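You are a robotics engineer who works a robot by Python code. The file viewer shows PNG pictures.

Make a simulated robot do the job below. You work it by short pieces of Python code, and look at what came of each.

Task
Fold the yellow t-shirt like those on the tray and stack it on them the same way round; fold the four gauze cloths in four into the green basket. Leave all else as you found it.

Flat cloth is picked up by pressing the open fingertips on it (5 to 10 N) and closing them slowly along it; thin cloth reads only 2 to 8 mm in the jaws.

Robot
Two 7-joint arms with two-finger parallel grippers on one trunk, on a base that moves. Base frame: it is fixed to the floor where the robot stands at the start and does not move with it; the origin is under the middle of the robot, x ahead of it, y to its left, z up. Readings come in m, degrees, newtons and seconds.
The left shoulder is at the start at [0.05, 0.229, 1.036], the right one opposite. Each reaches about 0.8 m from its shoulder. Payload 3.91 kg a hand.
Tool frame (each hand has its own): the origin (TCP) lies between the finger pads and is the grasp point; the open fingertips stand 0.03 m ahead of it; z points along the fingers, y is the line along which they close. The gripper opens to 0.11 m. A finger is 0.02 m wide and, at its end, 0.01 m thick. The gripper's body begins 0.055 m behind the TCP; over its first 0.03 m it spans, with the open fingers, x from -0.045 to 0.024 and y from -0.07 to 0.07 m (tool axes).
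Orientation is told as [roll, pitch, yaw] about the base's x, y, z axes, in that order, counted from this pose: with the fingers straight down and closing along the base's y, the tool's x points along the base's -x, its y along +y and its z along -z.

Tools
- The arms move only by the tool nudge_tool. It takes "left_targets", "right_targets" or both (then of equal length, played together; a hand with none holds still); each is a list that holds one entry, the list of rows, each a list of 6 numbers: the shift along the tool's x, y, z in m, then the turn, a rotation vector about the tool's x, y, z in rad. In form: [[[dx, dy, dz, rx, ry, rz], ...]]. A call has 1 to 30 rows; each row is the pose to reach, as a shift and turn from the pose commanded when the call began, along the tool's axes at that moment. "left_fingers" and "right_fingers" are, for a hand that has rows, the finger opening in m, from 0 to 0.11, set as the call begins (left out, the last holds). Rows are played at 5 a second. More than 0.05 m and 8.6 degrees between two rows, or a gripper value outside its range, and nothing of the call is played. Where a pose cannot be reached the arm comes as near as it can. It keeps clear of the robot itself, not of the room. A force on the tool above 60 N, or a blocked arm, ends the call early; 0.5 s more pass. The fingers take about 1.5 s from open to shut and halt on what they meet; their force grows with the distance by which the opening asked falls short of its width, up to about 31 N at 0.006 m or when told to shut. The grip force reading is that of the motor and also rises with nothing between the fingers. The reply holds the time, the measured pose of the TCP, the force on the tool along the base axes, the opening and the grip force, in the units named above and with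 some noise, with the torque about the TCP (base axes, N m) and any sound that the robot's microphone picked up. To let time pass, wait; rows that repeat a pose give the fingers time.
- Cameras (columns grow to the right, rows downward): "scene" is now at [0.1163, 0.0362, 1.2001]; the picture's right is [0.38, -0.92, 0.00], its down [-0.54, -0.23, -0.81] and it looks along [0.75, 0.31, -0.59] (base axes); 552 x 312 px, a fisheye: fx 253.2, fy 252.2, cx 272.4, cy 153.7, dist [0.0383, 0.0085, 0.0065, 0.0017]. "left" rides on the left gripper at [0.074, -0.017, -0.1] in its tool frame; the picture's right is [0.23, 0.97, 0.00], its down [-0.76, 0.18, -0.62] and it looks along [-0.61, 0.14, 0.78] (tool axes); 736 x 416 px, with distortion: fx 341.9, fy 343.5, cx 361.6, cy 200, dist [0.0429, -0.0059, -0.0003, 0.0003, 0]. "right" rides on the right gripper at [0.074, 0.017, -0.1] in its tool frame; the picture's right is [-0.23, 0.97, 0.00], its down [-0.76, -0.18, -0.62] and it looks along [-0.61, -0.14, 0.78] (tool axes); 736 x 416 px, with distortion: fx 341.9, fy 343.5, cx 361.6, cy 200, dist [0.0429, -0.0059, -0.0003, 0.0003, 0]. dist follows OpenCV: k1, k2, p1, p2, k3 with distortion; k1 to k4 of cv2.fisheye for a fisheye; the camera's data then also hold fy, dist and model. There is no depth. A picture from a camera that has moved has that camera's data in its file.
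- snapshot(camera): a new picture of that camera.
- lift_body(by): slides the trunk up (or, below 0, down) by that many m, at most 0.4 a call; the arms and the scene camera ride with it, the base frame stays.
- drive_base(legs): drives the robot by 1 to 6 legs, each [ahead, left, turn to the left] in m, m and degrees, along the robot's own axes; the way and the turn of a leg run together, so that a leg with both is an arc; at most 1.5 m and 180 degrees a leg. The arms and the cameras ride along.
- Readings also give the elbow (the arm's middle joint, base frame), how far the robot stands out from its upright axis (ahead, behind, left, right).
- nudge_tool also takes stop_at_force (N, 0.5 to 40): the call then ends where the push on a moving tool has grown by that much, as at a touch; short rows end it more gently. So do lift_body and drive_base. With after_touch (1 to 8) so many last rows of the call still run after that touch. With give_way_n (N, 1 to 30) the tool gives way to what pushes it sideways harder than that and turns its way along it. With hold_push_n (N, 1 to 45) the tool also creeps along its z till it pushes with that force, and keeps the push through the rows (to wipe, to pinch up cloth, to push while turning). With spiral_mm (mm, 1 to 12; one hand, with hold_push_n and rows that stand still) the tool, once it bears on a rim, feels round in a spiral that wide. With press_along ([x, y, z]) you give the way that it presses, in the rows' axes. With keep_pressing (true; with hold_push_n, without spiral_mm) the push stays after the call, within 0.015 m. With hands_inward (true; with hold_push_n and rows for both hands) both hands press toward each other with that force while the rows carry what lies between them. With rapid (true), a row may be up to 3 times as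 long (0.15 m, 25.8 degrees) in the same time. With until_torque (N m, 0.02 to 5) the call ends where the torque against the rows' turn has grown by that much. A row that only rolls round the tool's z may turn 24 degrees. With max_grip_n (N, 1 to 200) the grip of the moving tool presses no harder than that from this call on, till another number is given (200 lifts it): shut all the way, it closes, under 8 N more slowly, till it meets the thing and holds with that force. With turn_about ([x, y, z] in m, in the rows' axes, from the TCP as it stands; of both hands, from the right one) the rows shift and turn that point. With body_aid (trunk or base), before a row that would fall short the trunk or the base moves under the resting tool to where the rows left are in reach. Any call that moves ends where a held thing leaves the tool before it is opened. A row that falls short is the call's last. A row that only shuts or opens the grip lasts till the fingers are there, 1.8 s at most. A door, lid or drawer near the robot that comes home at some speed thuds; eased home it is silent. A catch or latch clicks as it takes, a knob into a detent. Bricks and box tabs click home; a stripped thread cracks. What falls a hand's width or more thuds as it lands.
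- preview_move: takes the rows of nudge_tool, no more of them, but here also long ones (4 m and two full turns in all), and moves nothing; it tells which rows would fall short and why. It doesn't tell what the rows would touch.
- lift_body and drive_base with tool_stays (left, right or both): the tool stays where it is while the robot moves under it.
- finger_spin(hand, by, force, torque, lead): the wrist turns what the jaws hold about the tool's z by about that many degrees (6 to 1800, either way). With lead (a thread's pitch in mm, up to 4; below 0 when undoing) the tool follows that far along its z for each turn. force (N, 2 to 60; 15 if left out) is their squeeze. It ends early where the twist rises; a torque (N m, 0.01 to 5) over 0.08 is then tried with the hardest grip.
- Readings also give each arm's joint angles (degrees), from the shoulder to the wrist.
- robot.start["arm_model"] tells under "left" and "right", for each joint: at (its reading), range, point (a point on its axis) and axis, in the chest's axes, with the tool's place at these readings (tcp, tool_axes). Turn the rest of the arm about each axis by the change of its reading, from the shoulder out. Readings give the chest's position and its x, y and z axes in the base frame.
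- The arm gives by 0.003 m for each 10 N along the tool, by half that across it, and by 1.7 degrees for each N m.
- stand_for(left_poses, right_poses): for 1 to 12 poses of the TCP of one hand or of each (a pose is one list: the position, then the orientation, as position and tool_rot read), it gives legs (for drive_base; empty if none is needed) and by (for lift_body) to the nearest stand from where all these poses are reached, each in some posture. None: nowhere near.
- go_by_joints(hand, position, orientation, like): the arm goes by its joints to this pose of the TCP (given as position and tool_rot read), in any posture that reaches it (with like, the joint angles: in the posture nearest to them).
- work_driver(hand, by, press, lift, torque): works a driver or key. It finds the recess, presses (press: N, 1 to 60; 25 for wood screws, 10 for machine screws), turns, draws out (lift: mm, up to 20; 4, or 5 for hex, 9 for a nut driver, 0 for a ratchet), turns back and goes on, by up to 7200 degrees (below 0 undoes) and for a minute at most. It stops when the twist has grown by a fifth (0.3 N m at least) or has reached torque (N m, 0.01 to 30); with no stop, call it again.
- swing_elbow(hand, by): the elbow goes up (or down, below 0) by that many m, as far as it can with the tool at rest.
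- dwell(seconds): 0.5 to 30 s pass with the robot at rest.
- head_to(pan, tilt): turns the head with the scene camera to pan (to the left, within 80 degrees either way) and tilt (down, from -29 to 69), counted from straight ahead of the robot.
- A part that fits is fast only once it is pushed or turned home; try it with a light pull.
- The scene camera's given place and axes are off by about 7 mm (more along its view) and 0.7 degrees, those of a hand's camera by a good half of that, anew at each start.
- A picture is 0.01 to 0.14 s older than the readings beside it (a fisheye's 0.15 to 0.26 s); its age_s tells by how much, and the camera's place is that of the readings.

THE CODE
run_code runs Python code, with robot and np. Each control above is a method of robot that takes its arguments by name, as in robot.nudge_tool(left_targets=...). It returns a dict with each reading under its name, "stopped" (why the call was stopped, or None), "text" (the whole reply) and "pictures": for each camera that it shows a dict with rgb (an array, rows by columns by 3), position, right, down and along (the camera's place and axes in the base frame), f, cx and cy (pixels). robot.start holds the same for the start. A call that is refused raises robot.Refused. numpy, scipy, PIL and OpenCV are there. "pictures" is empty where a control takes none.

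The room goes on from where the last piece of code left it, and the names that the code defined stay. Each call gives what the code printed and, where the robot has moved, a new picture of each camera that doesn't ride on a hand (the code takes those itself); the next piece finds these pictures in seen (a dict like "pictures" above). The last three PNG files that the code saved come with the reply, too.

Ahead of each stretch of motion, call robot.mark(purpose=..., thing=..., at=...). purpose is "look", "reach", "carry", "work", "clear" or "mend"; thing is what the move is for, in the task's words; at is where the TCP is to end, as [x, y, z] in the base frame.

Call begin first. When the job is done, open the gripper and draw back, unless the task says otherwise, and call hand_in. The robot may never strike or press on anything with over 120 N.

Request:
begin()

```text
The code runs in /workdir/runs/start0.
t: 0.0
left_position: [0.3347, 0.4053, 1.0749]
left_tool_rot: [0.3, -0.4, 0.1]
left_wrist_force: [0.0, 0.0, 0.0]
left_moment: [0.0, 0.0, 0.0]
left_finger_gap: 0.1099
left_gripper_force: 0.1
left_joint angles: [6.5, 122.6, 12.9, 104.7, 126.4, -98.4, 19.6]
left_elbow: [0.05, 0.488, 1.2079]
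right_position: [0.4125, 0.047, 1.0082]
right_tool_rot: [0.0, 0.1, 0.6]
right_wrist_force: [0.0, 0.0, 0.0]
right_moment: [0.0, 0.0, 0.0]
right_finger_gap: 0.1099
right_gripper_force: 0.0
right_joint angles: [111.1, 5.8, -86.2, 82.9, -69.7, 98.2, -101.3]
right_elbow: [0.339, -0.2401, 1.1489]
trunk travel left (down, up): [-0.256, 0.247]
robot x, y, heading: [0.0009, 0.0001, -0.5]
stands out: [0.46, 0.3, 0.56, 0.3]
chest position: [-0.0002, 0.0001, 1.036]
chest axes: [[1.0, 0.0, 0.0], [0.0, 1.0, 0.0], [0.0, 0.0, 1.0]]
head pan, tilt: [22.6, 35.9]
at 0 s; pictures: scene
```

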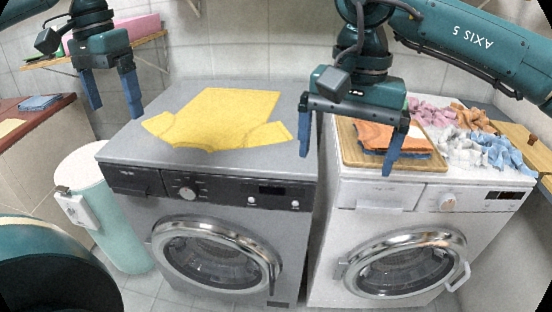

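```python
import cv2, os
from PIL import Image
print(robot.start.keys())
print({k:v for k,v in robot.start['pictures']['scene'].items() if k!='rgb'})
print(robot.start['arm_model'])
def save(p,name,s=2):
    im=p['rgb'] if isinstance(p,dict) else p
    Image.fromarray(cv2.resize(np.asarray(im),None,fx=s,fy=s,interpolation=cv2.INTER_CUBIC)).save(name)
P={}
for c in ['scene','left','right']:
    r=robot.snapshot(camera=c)
    print(r.keys())
    P[c]=r['pictures'][c]
    print({k:v for k,v in P[c].items() if k!='rgb'})
    save(P[c],c+'.png',3 if c=='scene' else 2)
print([m for m in dir(robot) if not m.startswith('_')])
```

```text
dict_keys(['stopped', 'text', 't', 'left_position', 'left_tool_rot', 'left_wrist_force', 'left_moment', 'left_finger_gap', 'left_gripper_force', 'left_joint angles', 'left_elbow', 'right_position', 'right_tool_rot', 'right_wrist_force', 'right_moment', 'right_finger_gap', 'right_gripper_force', 'right_joint angles', 'right_elbow', 'trunk travel left (down, up)', 'robot x, y, heading', 'stands out', 'chest position', 'chest axes', 'head pan, tilt', 'pictures', 'arm_model'])
{'position': array([0.1163, 0.0362, 1.2001]), 'right': array([ 0.3845, -0.9231,  0.    ]), 'down': array([-0.541 , -0.2253, -0.8103]), 'along': array([ 0.748 ,  0.3116, -0.586 ]), 'f': 253.2, 'cx': 272.4, 'cy': 153.7, 'fy': 252.2, 'dist': array([0.0383, 0.0085, 0.0065, 0.0017]), 'model': 'fisheye', 'age_s': 0.227}
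{'left': {'at': [6.46, 122.59, 12.91, 104.75, 126.43, -98.39, 19.59], 'range': [[-66.0, 170.0], [-23.0, 147.0], [-147.0, 147.0], [2.0, 144.0], [-164.0, 164.0], [-115.0, 115.0], [-172.0, 172.0]], 'point': [[0.05, 0.1646, 0.0], [0.05, 0.229, 0.0], [0.0444, 0.3074, 0.0498], [0.0502, 0.4878, 0.1719], [0.1432, 0.4717, 0.1982], [0.3333, 0.4042, 0.2289], [0.3337, 0.4045, 0.1739]], 'axis': [[0.0, -1.0, 0.0], [0.9937, 0.0, 0.1125], [0.0606, -0.8425, -0.5352], [0.3144, 0.525, -0.7909], [-0.9316, 0.3308, -0.1507], [-0.3336, -0.9427, -0.0075], [-0.007, -0.0054, 1.0]], 'slides': [False, False, False, False, False, False, False], 'tcp': [0.3346, 0.4052, 0.0389], 'tool_axes': [[-1.0, -0.0017, -0.007], [-0.0018, 1.0, 0.0054], [0.007, 0.0054, -1.0]]}, 'right': {'at': [111.08, 5.78, -86.19, 82.88, -69.65, 98.16, -101.28], 'range': [[-66.0, 170.0], [-23.0, 147.0], [-147.0, 147.0], [2.0, 144.0], [-164.0, 164.0], [-115.0, 115.0], [-172.0, 172.0]], 'point': [[0.05, -0.1646, 0.0], [0.05, -0.229, 0.0], [0.1363, -0.2384, 0.0333], [0.3392, -0.2404, 0.1129], [0.3751, -0.1515, 0.1334], [0.4128, 0.0469, 0.1623], [0.4127, 0.0469, 0.1073]], 'axis': [[0.0, -1.0, 0.0], [0.3597, 0.0, -0.9331], [0.9283, -0.1008, 0.3578], [-0.3651, -0.0661, 0.9286], [0.1844, 0.9726, 0.1417], [-0.9825, 0.1861, 0.0014], [-0.0014, 0.0001, -1.0]], 'slides': [False, False, False, False, False, False, False], 'tcp': [0.4125, 0.0469, -0.0277], 'tool_axes': [[-1.0, -0.0097, 0.0014], [-0.0097, 1.0, 0.0001], [-0.0014, 0.0001, -1.0]]}}
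dict_keys(['stopped', 'text', 'taken', 'pictures'])
{'position': array([0.1163, 0.0362, 1.2001]), 'right': array([ 0.3845, -0.9231,  0.    ]), 'down': array([-0.541 , -0.2253, -0.8103]), 'along': array([ 0.748 ,  0.3116, -0.586 ]), 'f': 253.2, 'cx': 272.4, 'cy': 153.7, 'fy': 252.2, 'dist': array([0.0383, 0.0085, 0.0065, 0.0017]), 'model': 'fisheye', 'age_s': 0.227}
dict_keys(['stopped', 'text', 'taken', 'pictures'])
{'position': array([0.2601, 0.3875, 1.1742]), 'right': array([-0.2287,  0.9734,  0.0026]), 'down': array([0.7567, 0.1761, 0.6295]), 'along': array([ 0.6124,  0.1459, -0.777 ]), 'f': 341.9, 'cx': 361.6, 'cy': 200.0, 'fy': 343.5, 'dist': array([ 0.0429, -0.0059, -0.0003,  0.0003,  0.    ]), 'model': 'radial', 'age_s': 0.09}
dict_keys(['stopped', 'text', 'taken', 'pictures'])
{'position': array([0.3382, 0.0628, 1.1098]), 'right': array([ 0.218 ,  0.9759, -0.0011]), 'down': array([ 0.7641, -0.1699,  0.6224]), 'along': array([ 0.6073, -0.1366, -0.7827]), 'f': 341.9, 'cx': 361.6, 'cy': 200.0, 'fy': 343.5, 'dist': array([ 0.0429, -0.0059, -0.0003,  0.0003,  0.    ]), 'model': 'radial', 'age_s': 0.089}
['Refused', 'start']
at 0 s; pictures: scene.png, left.png, right.png
```

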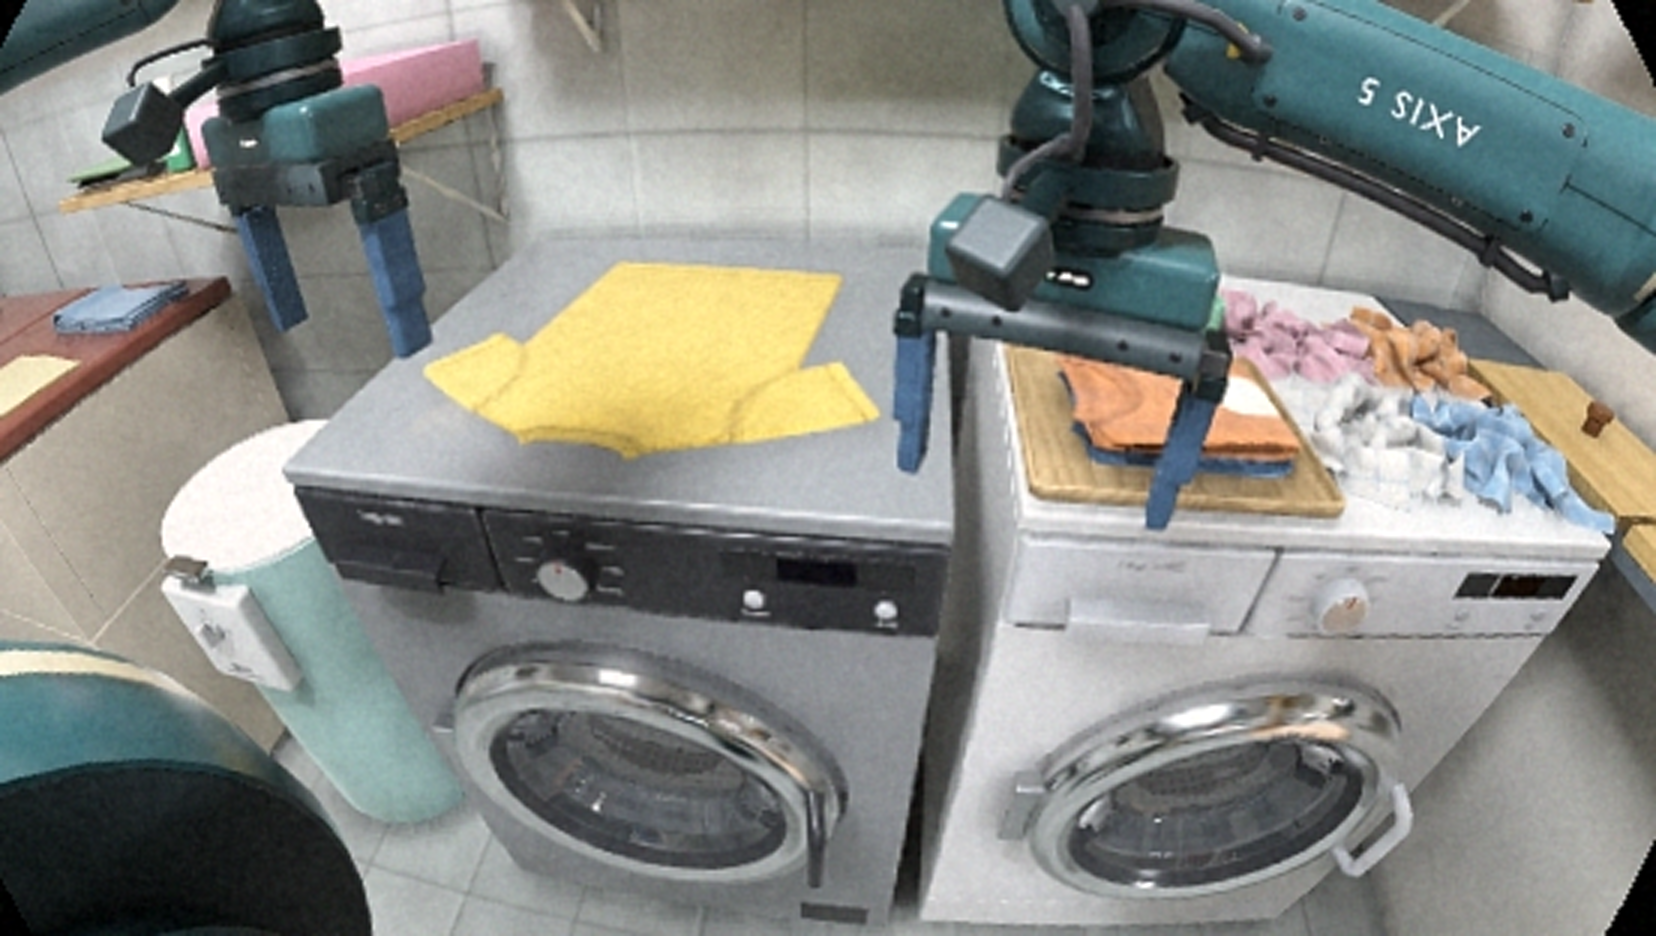

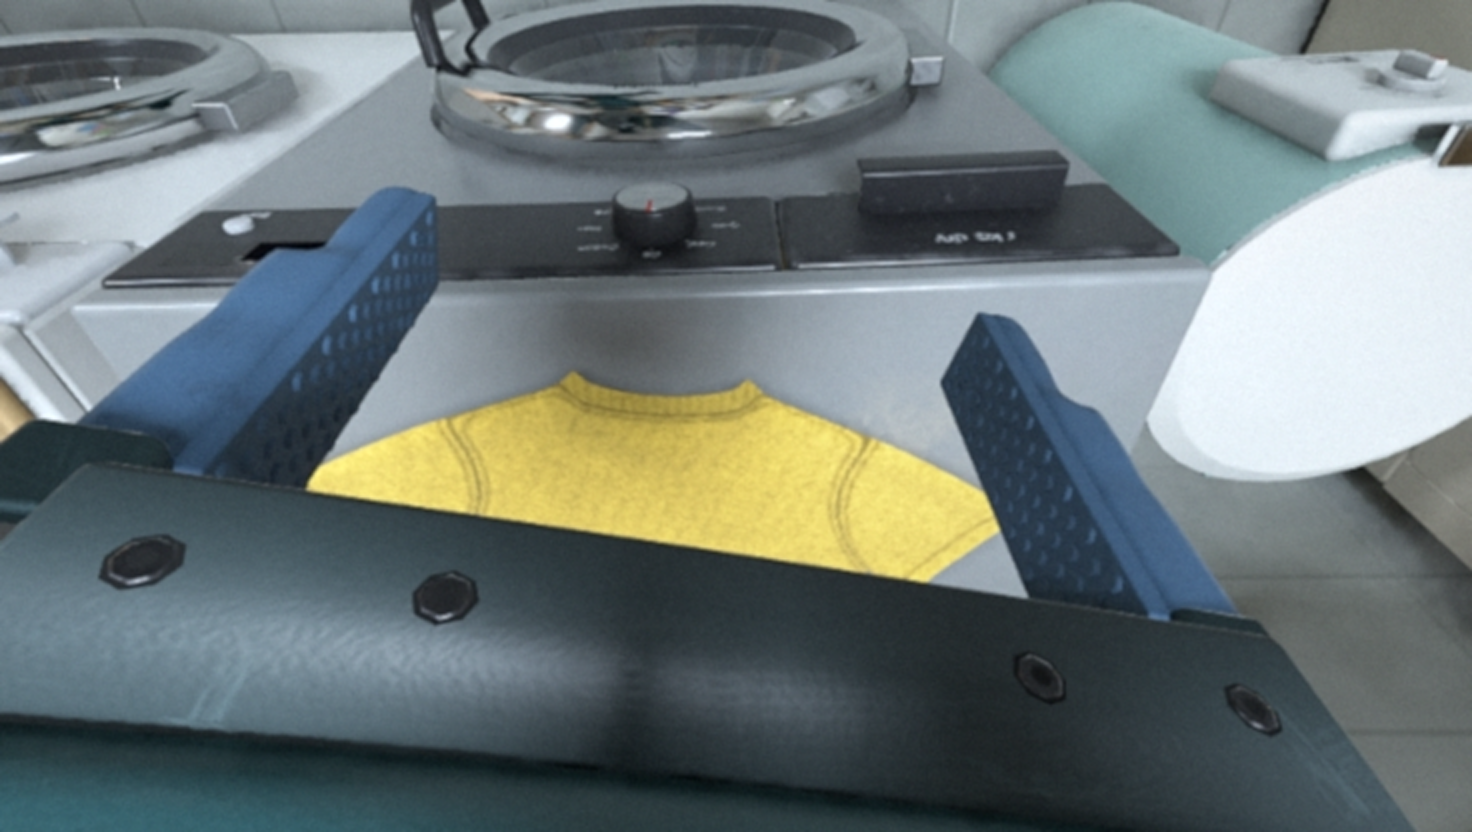

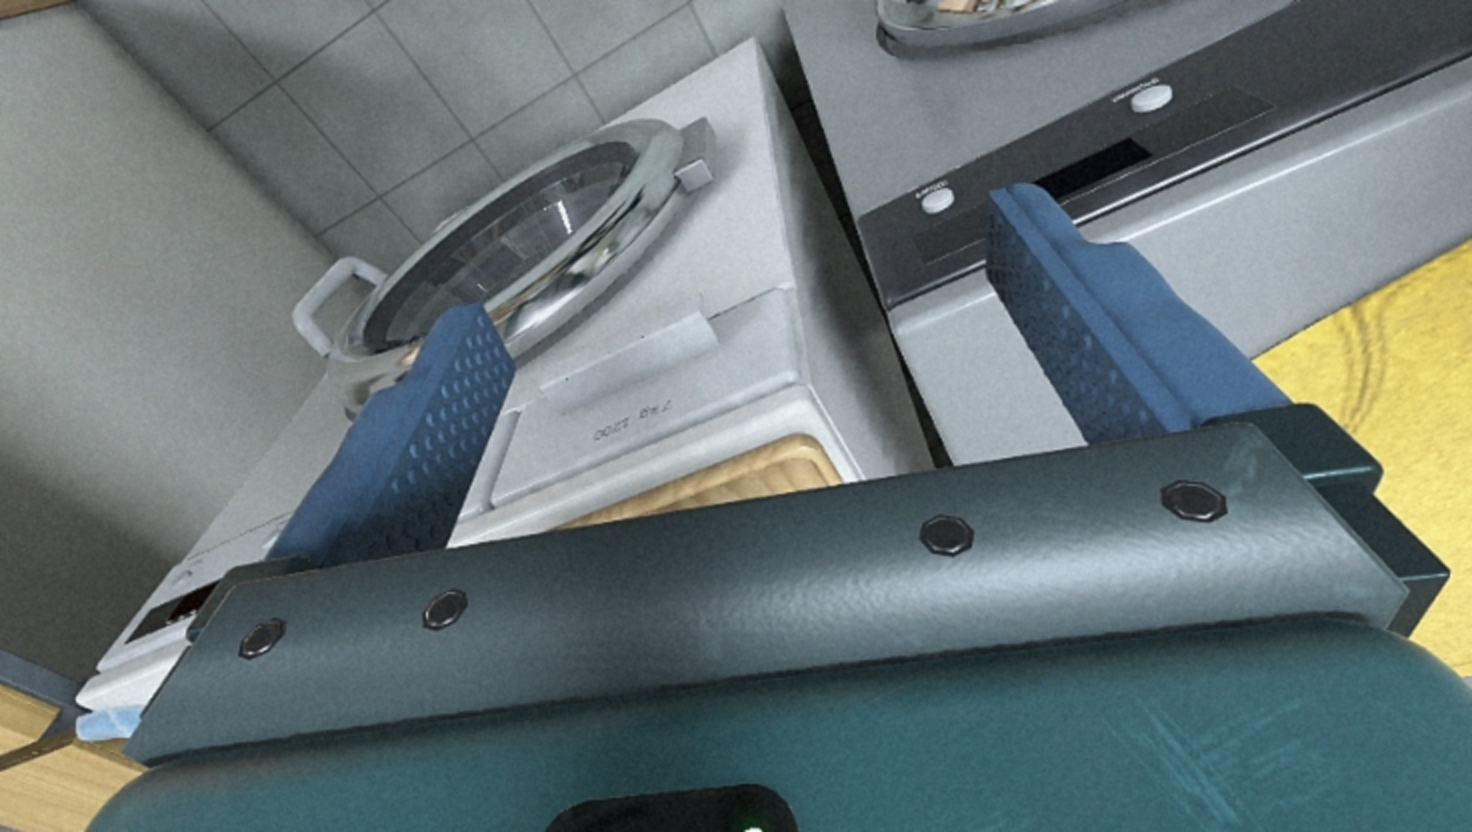

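```python
from scipy.spatial.transform import Rotation as Rot
def Kd(p):
    return np.array([[p['f'],0,p['cx']],[0,p.get('fy',p['f']),p['cy']],[0,0,1.]]),np.array(p['dist'],float)
def Rc(p): return np.array([p['right'],p['down'],p['along']],float).T
def ray(p,uv):
    K,d=Kd(p); uv=np.array(uv,float).reshape(-1,1,2)
    if p['model']=='fisheye': n=cv2.fisheye.undistortPoints(uv,K,d.reshape(4,1))
    else: n=cv2.undistortPoints(uv,K,d)
    n=n.reshape(-1,2); v=np.c_[n,np.ones(len(n))]@Rc(p).T
    return v/np.linalg.norm(v,axis=1,keepdims=True)
def proj(p,X):
    K,d=Kd(p); X=np.array(X,float).reshape(-1,3); c=(X-p['position'])@Rc(p)
    if p['model']=='fisheye':
        r=np.hypot(c[:,0],c[:,1])+1e-12; th=np.arctan2(r,c[:,2])
        t=th*(1+d[0]*th**2+d[1]*th**4+d[2]*th**6+d[3]*th**8)
        x=c[:,0]/r*t;y=c[:,1]/r*t
    else:
        z=np.maximum(c[:,2],1e-3);a=c[:,0]/z;b=c[:,1]/z;r2=a*a+b*b
        k=1+d[0]*r2+d[1]*r2*r2+d[4]*r2**3
        x=a*k+2*d[2]*a*b+d[3]*(r2+2*a*a);y=b*k+d[2]*(r2+2*b*b)+2*d[3]*a*b
        bad=(c[:,2]<0.01)|(r2>3); x[bad]=1e3;y[bad]=1e3
    return np.c_[K[0,0]*x+K[0,2],K[1,1]*y+K[1,2]]
def onz(p,uv,z):
    v=ray(p,uv); t=(z-p['position'][2])/v[:,2]
    return p['position']+v*t[:,None]
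def tri(obs):
    A=np.zeros((3,3));b=np.zeros(3);L=[]
    for p,uv in obs:
        v=ray(p,uv)[0];M=np.eye(3)-np.outer(v,v);A+=M;b+=M@p['position'];L.append((M,p['position']))
    X=np.linalg.solve(A,b)
    return X,[round(float(np.linalg.norm(M@(X-o))),4) for M,o in L]
np.set_printoptions(precision=4,suppress=True,linewidth=160)
s=P['scene'];l=P['left'];r_=P['right']
f3=lambda u,v:((u+.5)/3-.5,(v+.5)/3-.5)
f2=lambda u,v:((u+.5)/2-.5,(v+.5)/2-.5)
print('collar R',tri([(s,f3(628,460)),(l,f2(574,372))]))
print('collar L',tri([(s,f3(522,443)),(l,f2(750,379))]))
print('grey top FL',tri([(s,f3(285,470)),(l,f2(1208,270))]))
print('panel FR',tri([(s,f3(950,545)),(l,f2(104,286)),(r_,f2(888,308))]))
print('knob',tri([(s,f3(562,580)),(l,f2(652,195))]))
print('button',tri([(s,f3(885,612)),(r_,f2(937,200))]))
print('tray corner',tri([(s,f3(1033,495)),(r_,f2(808,437))]))
```

```text
collar R (array([0.5045, 0.3594, 0.857 ]), [0.0037, 0.0037])
collar L (array([0.4873, 0.4586, 0.8575]), [0.0028, 0.0028])
grey top FL (array([0.3771, 0.6861, 0.8369]), [0.0015, 0.0015])
panel FR (array([0.5219, 0.1028, 0.8346]), [0.002, 0.004, 0.0059])
knob (array([0.4244, 0.3849, 0.7827]), [0.0024, 0.0024])
button (array([0.493 , 0.1376, 0.7811]), [0.0015, 0.0015])
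tray corner (array([0.5442, 0.0543, 0.8811]), [0.0007, 0.0007])
at 0 s; pictures: none, as the robot has not moved
```

```python
def ortho(p,z,x0,x1,y0,y1,res=0.001,grid=0.05,T=None,name=None):
    xs=np.arange(x1,x0,-res);ys=np.arange(y1,y0,-res)
    X,Y=np.meshgrid(xs,ys,indexing='ij')
    pts=np.c_[X.ravel(),Y.ravel(),np.full(X.size,z)]
    if T is not None: pts=T(pts)
    uv=proj(p,pts).reshape(X.shape+(2,)).astype(np.float32)
    im=cv2.remap(np.ascontiguousarray(p['rgb']),uv[...,0],uv[...,1],cv2.INTER_CUBIC)
    if grid:
        ov=im.copy()
        for gx in np.arange(np.ceil(x0/grid)*grid,x1,grid):
            rr=int(round((x1-gx)/res));cv2.line(ov,(0,rr),(im.shape[1],rr),(255,0,0),1)
        for gy in np.arange(np.ceil(y0/grid)*grid,y1,grid):
            cc=int(round((y1-gy)/res));cv2.line(ov,(cc,0),(cc,im.shape[0]),(255,0,0),1)
        im=cv2.addWeighted(im,0.8,ov,0.2,0)
        for gx in np.arange(np.ceil(x0/grid)*grid,x1,grid):
            rr=int(round((x1-gx)/res));cv2.putText(im,'%.2f'%gx,(2,rr-2),0,0.4,(255,0,0),1)
        for gy in np.arange(np.ceil(y0/grid)*grid,y1,grid):
            cc=int(round((y1-gy)/res));cv2.putText(im,'%.2f'%gy,(cc+2,12),0,0.4,(255,0,0),1)
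    if name: Image.fromarray(im).save(name)
    return im
_=ortho(s,0.853,0.3,1.35,-0.75,0.85,0.001,0.1,name='o.png')
save(s['rgb'][80:190,320:552],'crop.png',7)
```

```text
at 0 s; pictures: o.png, crop.png
```

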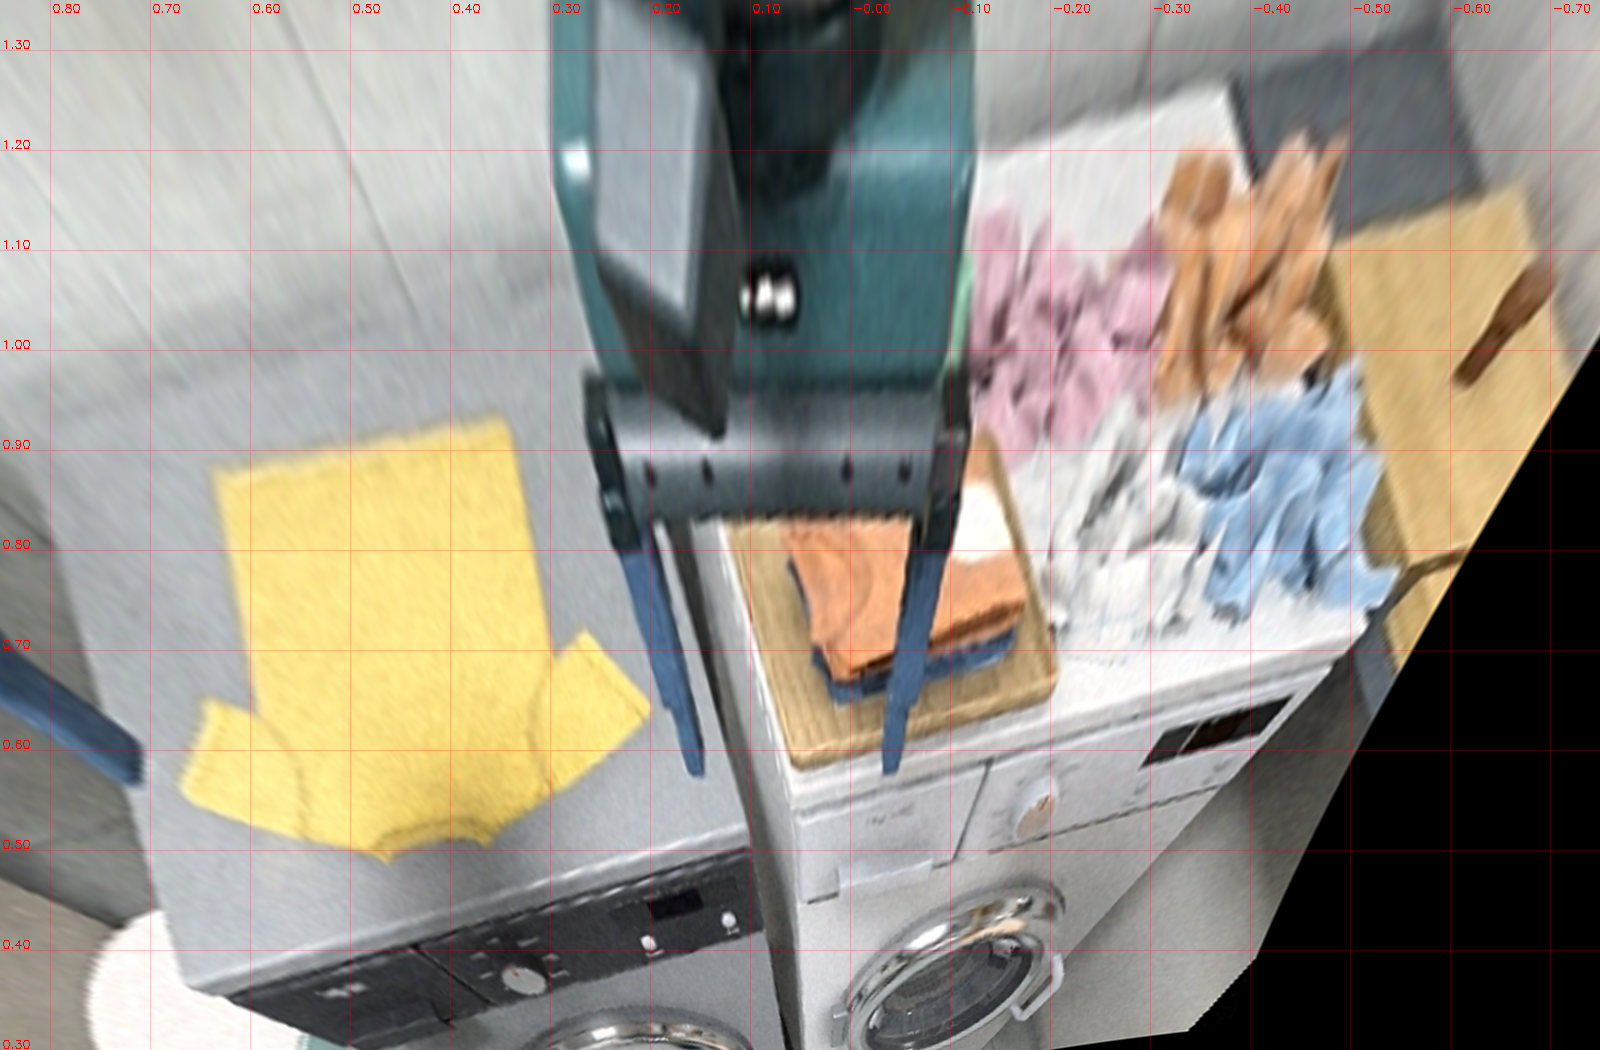

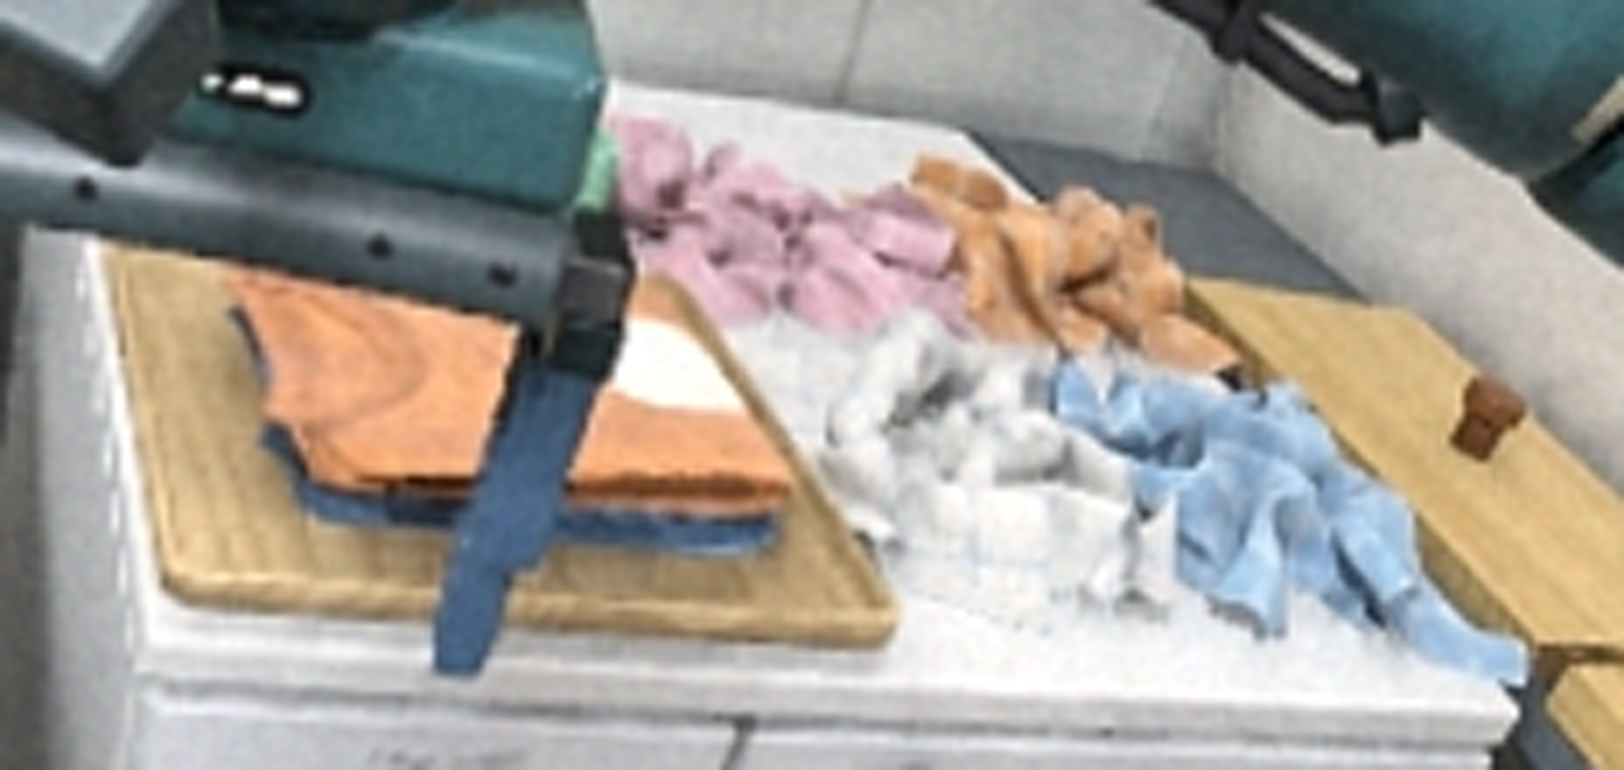

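```python
AM=robot.start['arm_model']
R0=np.array([[-1,0,0],[0,1,0],[0,0,-1.]])
def rpy2R(rpy): return Rot.from_euler('xyz',rpy,degrees=True).as_matrix()@R0
def R2rpy(R): return Rot.from_matrix(R@R0.T).as_euler('xyz',degrees=True)
print(rpy2R(robot.start['left_tool_rot']).T, AM['left']['tool_axes'])
def rod(a,t):
    K=np.array([[0,-a[2],a[1]],[a[2],0,-a[0]],[-a[1],a[0],0]])
    return np.eye(3)+np.sin(t)*K+(1-np.cos(t))*K@K
_M={h:dict(at=np.array(AM[h]['at']),pt=np.array(AM[h]['point']),ax=np.array(AM[h]['axis'])/np.linalg.norm(AM[h]['axis'],axis=1,keepdims=True),tcp=np.array(AM[h]['tcp']),Rt=Rot.from_matrix(np.array(AM[h]['tool_axes']).T).as_matrix(),rng=np.array(AM[h]['range'])) for h in AM}
def fk(h,q,full=False):
    m=_M[h];R=np.eye(3);t=np.zeros(3);pts=[];axs=[]
    for i in range(7):
        pts.append(R@m['pt'][i]+t);axs.append(R@m['ax'][i])
        Ri=rod(m['ax'][i],np.radians(q[i]-m['at'][i]));ti=m['pt'][i]-Ri@m['pt'][i]
        t=R@ti+t;R=R@Ri
    p=R@m['tcp']+t;Rt=R@m['Rt']
    if full: return p,Rt,np.array(pts),np.array(axs)
    return p,Rt
def ik(h,p,R,q0,it=80,marg=2):
    m=_M[h];q=np.array(q0,float);lo=m['rng'][:,0]+marg;hi=m['rng'][:,1]-marg
    for k in range(it):
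        pp,RR,pts,axs=fk(h,q,True)
        e=np.r_[p-pp,0.3*Rot.from_matrix(R@RR.T).as_rotvec()]
        if np.linalg.norm(e)<3e-4: break
        J=np.r_[np.cross(axs,pp-pts).T,0.3*axs.T]
        for _ in range(3):
            dq=np.degrees(J.T@np.linalg.solve(J@J.T+4e-4*np.eye(6),e))
            bad=((q<=lo+1e-6)&(dq<0))|((q>=hi-1e-6)&(dq>0))
            if not bad.any():break
            J[:,bad]=0
        dq*=min(1,15/(np.abs(dq).max()+1e-9))
        q=np.clip(q+dq,lo,hi)
    return q,np.linalg.norm(e)
for h in AM:
    pt=_M[h]['pt'];print(h,np.linalg.norm(pt[3]-pt[1]),np.linalg.norm(pt[5]-pt[3]),np.linalg.norm(_M[h]['tcp']-pt[5]))
    for e in [2,10,20,30]:
        p,R,pts,axs=fk(h,[90,0,0,e,0,0,0],True);print(e,p,pts[5],R2rpy(R),R[:,0],R[:,2])
def toolR(yaw,tilt=0,az=None):
    # yaw of the hand; fingers lean by tilt toward azimuth az (default yaw)
    if az is None: az=yaw
    ax=np.array([np.sin(np.radians(az)),-np.cos(np.radians(az)),0])
    return rod(ax,np.radians(tilt))@rpy2R([0,0,yaw])
print(toolR(0,30)[:,2])
for tilt in [0,30,45]:
  for pos in [[0.88,0.55,0.88],[1.05,-0.35,0.9]]:
    print(tilt,pos,robot.stand_for(right_poses=[pos+list(R2rpy(toolR(15,tilt)))]))
```

```text
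[[-1.     -0.0017 -0.007 ]
 [-0.0018  1.      0.0052]
 [ 0.007   0.0052 -1.    ]] [[-1.0, -0.0017, -0.007], [-0.0018, 1.0, 0.0054], [0.007, 0.0054, -1.0]]
left 0.31068809117827484 0.3006386036423133 0.19000707881550097
2 [0.8504 0.229  0.0171] [0.6605 0.229  0.0105] [-179.9711  -88.01    179.9609] [ 0.0347 -0.     -0.9994] [ 0.9994 -0.0002  0.0347]
10 [0.8461 0.229  0.0853] [0.6589 0.229  0.0524] [179.9979 -80.01   179.9919] [ 0.1735 -0.     -0.9848] [ 0.9848 -0.0002  0.1735]
20 [0.8273 0.229  0.1687] [0.6488 0.229  0.1038] [179.994  -70.01   179.9957] [ 0.3419 -0.     -0.9398] [ 0.9398 -0.0002  0.3419]
30 [0.7944 0.229  0.2476] [0.6298 0.229  0.1527] [179.9927 -60.01   179.9971] [ 0.4998 -0.     -0.8661] [ 0.8661 -0.0002  0.4998]
right 0.3106654309703608 0.3006636160229568 0.19000023684195766
2 [ 0.8504 -0.2291  0.0172] [ 0.6605 -0.229   0.0106] [-179.8884  -88.0001  179.8857] [ 0.0349 -0.0001 -0.9994] [ 0.9994 -0.      0.0349]
10 [ 0.846  -0.2291  0.0855] [ 0.6589 -0.229   0.0525] [-179.9753  -80.0001  179.9724] [ 0.1736 -0.0001 -0.9848] [ 0.9848 -0.      0.1736]
20 [ 0.8273 -0.2291  0.1689] [ 0.6487 -0.229   0.1039] [-179.9863  -70.0001  179.9832] [ 0.342  -0.0001 -0.9397] [ 0.9397 -0.      0.342 ]
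30 [ 0.7943 -0.2291  0.2478] [ 0.6298 -0.229   0.1528] [-179.99    -60.0001  179.9868] [ 0.5    -0.0001 -0.866 ] [ 0.866 -0.     0.5  ]
[ 0.5    0.    -0.866]
0 [0.88, 0.55, 0.88] {'stopped': None, 'text': 'legs: None\nby: None', 'legs': None, 'by': None, 'pictures': {}}
0 [1.05, -0.35, 0.9] {'stopped': None, 'text': 'legs: [[0.3, -0.375, 0.0], [0.0, 0.0, 60.0]]\nby: 0.0', 'legs': [[0.3, -0.375, 0.0], [0.0, 0.0, 60.0]], 'by': 0.0, 'pictures': {}}
30 [0.88, 0.55, 0.88] {'stopped': None, 'text': 'legs: [[0.075, 0.375, 0.0], [0.0, 0.0, 90.0]]\nby: 0.0', 'legs': [[0.075, 0.375, 0.0], [0.0, 0.0, 90.0]], 'by': 0.0, 'pictures': {}}
30 [1.05, -0.35, 0.9] {'stopped': None, 'text': 'legs: [[0.3, -0.375, 0.0], [0.0, 0.0, 60.0]]\nby: 0.0', 'legs': [[0.3, -0.375, 0.0], [0.0, 0.0, 60.0]], 'by': 0.0, 'pictures': {}}
45 [0.88, 0.55, 0.88] {'stopped': None, 'text': 'legs: [[0.075, 0.375, 0.0], [0.0, 0.0, 60.0]]\nby: 0.0', 'legs': [[0.075, 0.375, 0.0], [0.0, 0.0, 60.0]], 'by': 0.0, 'pictures': {}}
45 [1.05, -0.35, 0.9] {'stopped': None, 'text': 'legs: [[0.3, -0.375, 0.0], [0.0, 0.0, 30.0]]\nby: 0.0', 'legs': [[0.3, -0.375, 0.0], [0.0, 0.0, 30.0]], 'by': 0.0, 'pictures': {}}
at 0 s; pictures: scene
```

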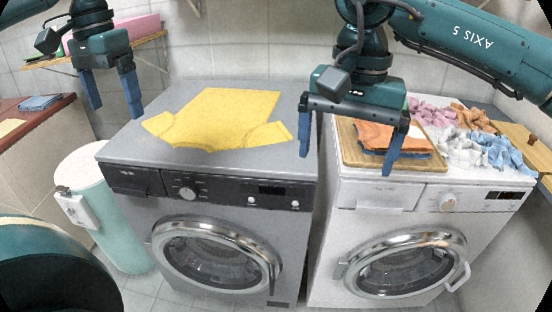

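```python
from scipy.interpolate import PchipInterpolator, CubicSpline
from scipy.spatial.transform import Slerp
S=dict(robot.start)
def upd(r):
    for k,v in r.items():
        if k not in('pictures',): S[k]=v
    return r
def pose(h): return np.array(S[h+'_position'],float),rpy2R(S[h+'_tool_rot'])
def brief(r=None,hs=('left','right')):
    if r is not None and r.get('stopped'): print('STOPPED:',r['stopped'])
    for h in hs: print(' ',h,S[h+'_position'],S[h+'_tool_rot'],'F',S[h+'_wrist_force'],'gap',S[h+'_finger_gap'],S[h+'_gripper_force'],'q',S[h+'_joint angles'])
    print('  t',S['t'],'base',S['robot x, y, heading'],'chest',S['chest position'])
def extra(r):
    keys=set(robot.start.keys())
    for ln in r['text'].split('\n'):
        if ln.split(':')[0] not in keys and ln.strip(): print('  >',ln)
def torows(h,poses,ref=None):
    p0,Rr=ref if ref is not None else pose(h)
    return [list(map(float,np.r_[Rr.T@(p-p0),Rot.from_matrix(Rr.T@R).as_rotvec()])) for p,R in poses]
def plan(W,v=0.2,w=36,ease=True,smooth=True,nmin=1,start=None):
    # W: {hand:[(pos,R),...]} equal counts; returns {hand:[poses]} sampled at 5 Hz
    hs=list(W);WW={h:[(start or {}).get(h) or pose(h)]+[(np.array(p,float),R) for p,R in W[h]] for h in hs};n=len(WW[hs[0]])
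    d=[max(max(np.linalg.norm(WW[h][i+1][0]-WW[h][i][0])/v,np.degrees(Rot.from_matrix(WW[h][i][1].T@WW[h][i+1][1]).magnitude())/w) for h in hs)+1e-3 for i in range(n-1)]
    u=np.r_[0,np.cumsum(d)];uu=np.linspace(0,u[-1],600);D={}
    for h in hs:
        pp=np.array([a for a,b in WW[h]])
        pos=PchipInterpolator(u,pp)(uu) if smooth and n>2 else np.array([np.interp(uu,u,pp[:,k]) for k in range(3)]).T
        D[h]=(pos,Slerp(u,Rot.from_matrix([b for a,b in WW[h]]))(uu))
    dt=np.max([np.maximum(np.linalg.norm(np.diff(D[h][0],axis=0),axis=1)/v,np.degrees((D[h][1][:-1].inv()*D[h][1][1:]).magnitude())/w) for h in hs],axis=0)+1e-7
    tt=np.r_[0,np.cumsum(dt)];N=max(nmin,int(np.ceil(tt[-1]/0.2))+(1 if ease and tt[-1]>0.3 else 0))
    st=np.ones(N)
    if ease and N>=3: st[0]=st[-1]=0.5
    ts=np.cumsum(st)/st.sum()*tt[-1];out={}
    for h in hs:
        ts=np.clip(ts,0,tt[-1])
        pos=np.array([np.interp(ts,tt,D[h][0][:,k]) for k in range(3)]).T
        out[h]=list(zip(pos,Slerp(tt,D[h][1])(ts).as_matrix()))
    return out
def preview(pl):
    N=len(next(iter(pl.values())));idx=np.unique(np.linspace(0,N-1,min(N,30)).round().astype(int))
    r=robot.preview_move(**{h+'_targets':[torows(h,[pl[h][i] for i in idx])] for h in pl});print('preview',N,'rows:',r['text']);return r
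def play(pl,lf=None,rf=None,quiet=False,**kw):
    N=len(next(iter(pl.values())));k=int(np.ceil(N/30));cuts=np.linspace(0,N,k+1).round().astype(int)
    for a,b in zip(cuts[:-1],cuts[1:]):
        args={h+'_targets':[torows(h,pl[h][a:b])] for h in pl}
        if a==0:
            if lf is not None: args['left_fingers']=lf
            if rf is not None: args['right_fingers']=rf
        r=upd(robot.nudge_tool(**args,**kw));extra(r)
        if r['stopped']: break
    if not quiet or r['stopped']: brief(r,list(pl))
    return r
def move(L=None,R=None,v=0.2,w=36,lf=None,rf=None,pre=False,smooth=True,nmin=1,quiet=False,**kw):
    W={}
    if L is not None: W['left']=L
    if R is not None: W['right']=R
    pl=plan(W,v,w,smooth=smooth,nmin=nmin)
    if pre: return preview(pl)
    return play(pl,lf,rf,quiet,**kw)
def snap(c,n=1):
    ps=[robot.snapshot(camera=c)['pictures'][c] for _ in range(n)]
    p=dict(ps[-1]);p['rgb']=np.mean([q['rgb'].astype(float) for q in ps],0).round().astype(np.uint8);return p
robot.mark(purpose='look',thing='tray, green basket and gauze cloths',at=[0.30,-0.30,1.05])
r=upd(robot.lift_body(by=0.2));brief(r);extra(r)
move(R=[([0.30,-0.30,1.05],toolR(0))],pre=True)
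```

```text
left [0.3345, 0.4052, 1.274] [0.3, -0.4, 0.1] F [-0.2, 0.1, 0.1] gap 0.1099 0.0 q [6.5, 122.4, 12.8, 105.0, 126.3, -98.3, 19.7]
  right [0.4125, 0.0471, 1.2075] [0.0, 0.1, 0.5] F [0.1, 0.1, 0.3] gap 0.1099 0.0 q [111.0, 5.8, -86.3, 83.0, -69.7, 98.1, -101.2]
  t 3.0 base [0.0009, 0.0001, -0.5] chest [0.0004, 0.0001, 1.2364]
preview 11 rows: every row is in reach
at 3 s; pictures: scene
```

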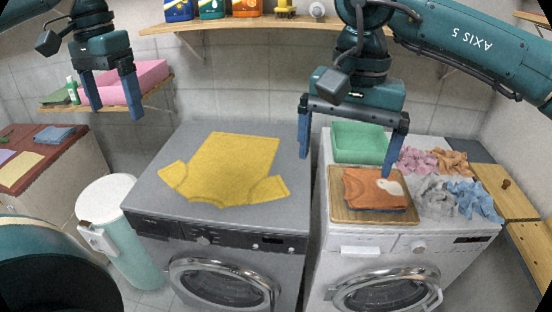

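```python
s1=snap('scene',6)
save(s1,'scene.png',3)
_=ortho(s1,0.853,0.3,1.35,-0.75,0.85,0.001,0.1,name='o.png')
save(s1['rgb'][110:240,310:520],'crop.png',7)
print(s1['position'])
```

```text
[0.1164 0.0363 1.4004]
at 3 s; pictures: scene.png, o.png, crop.png
```

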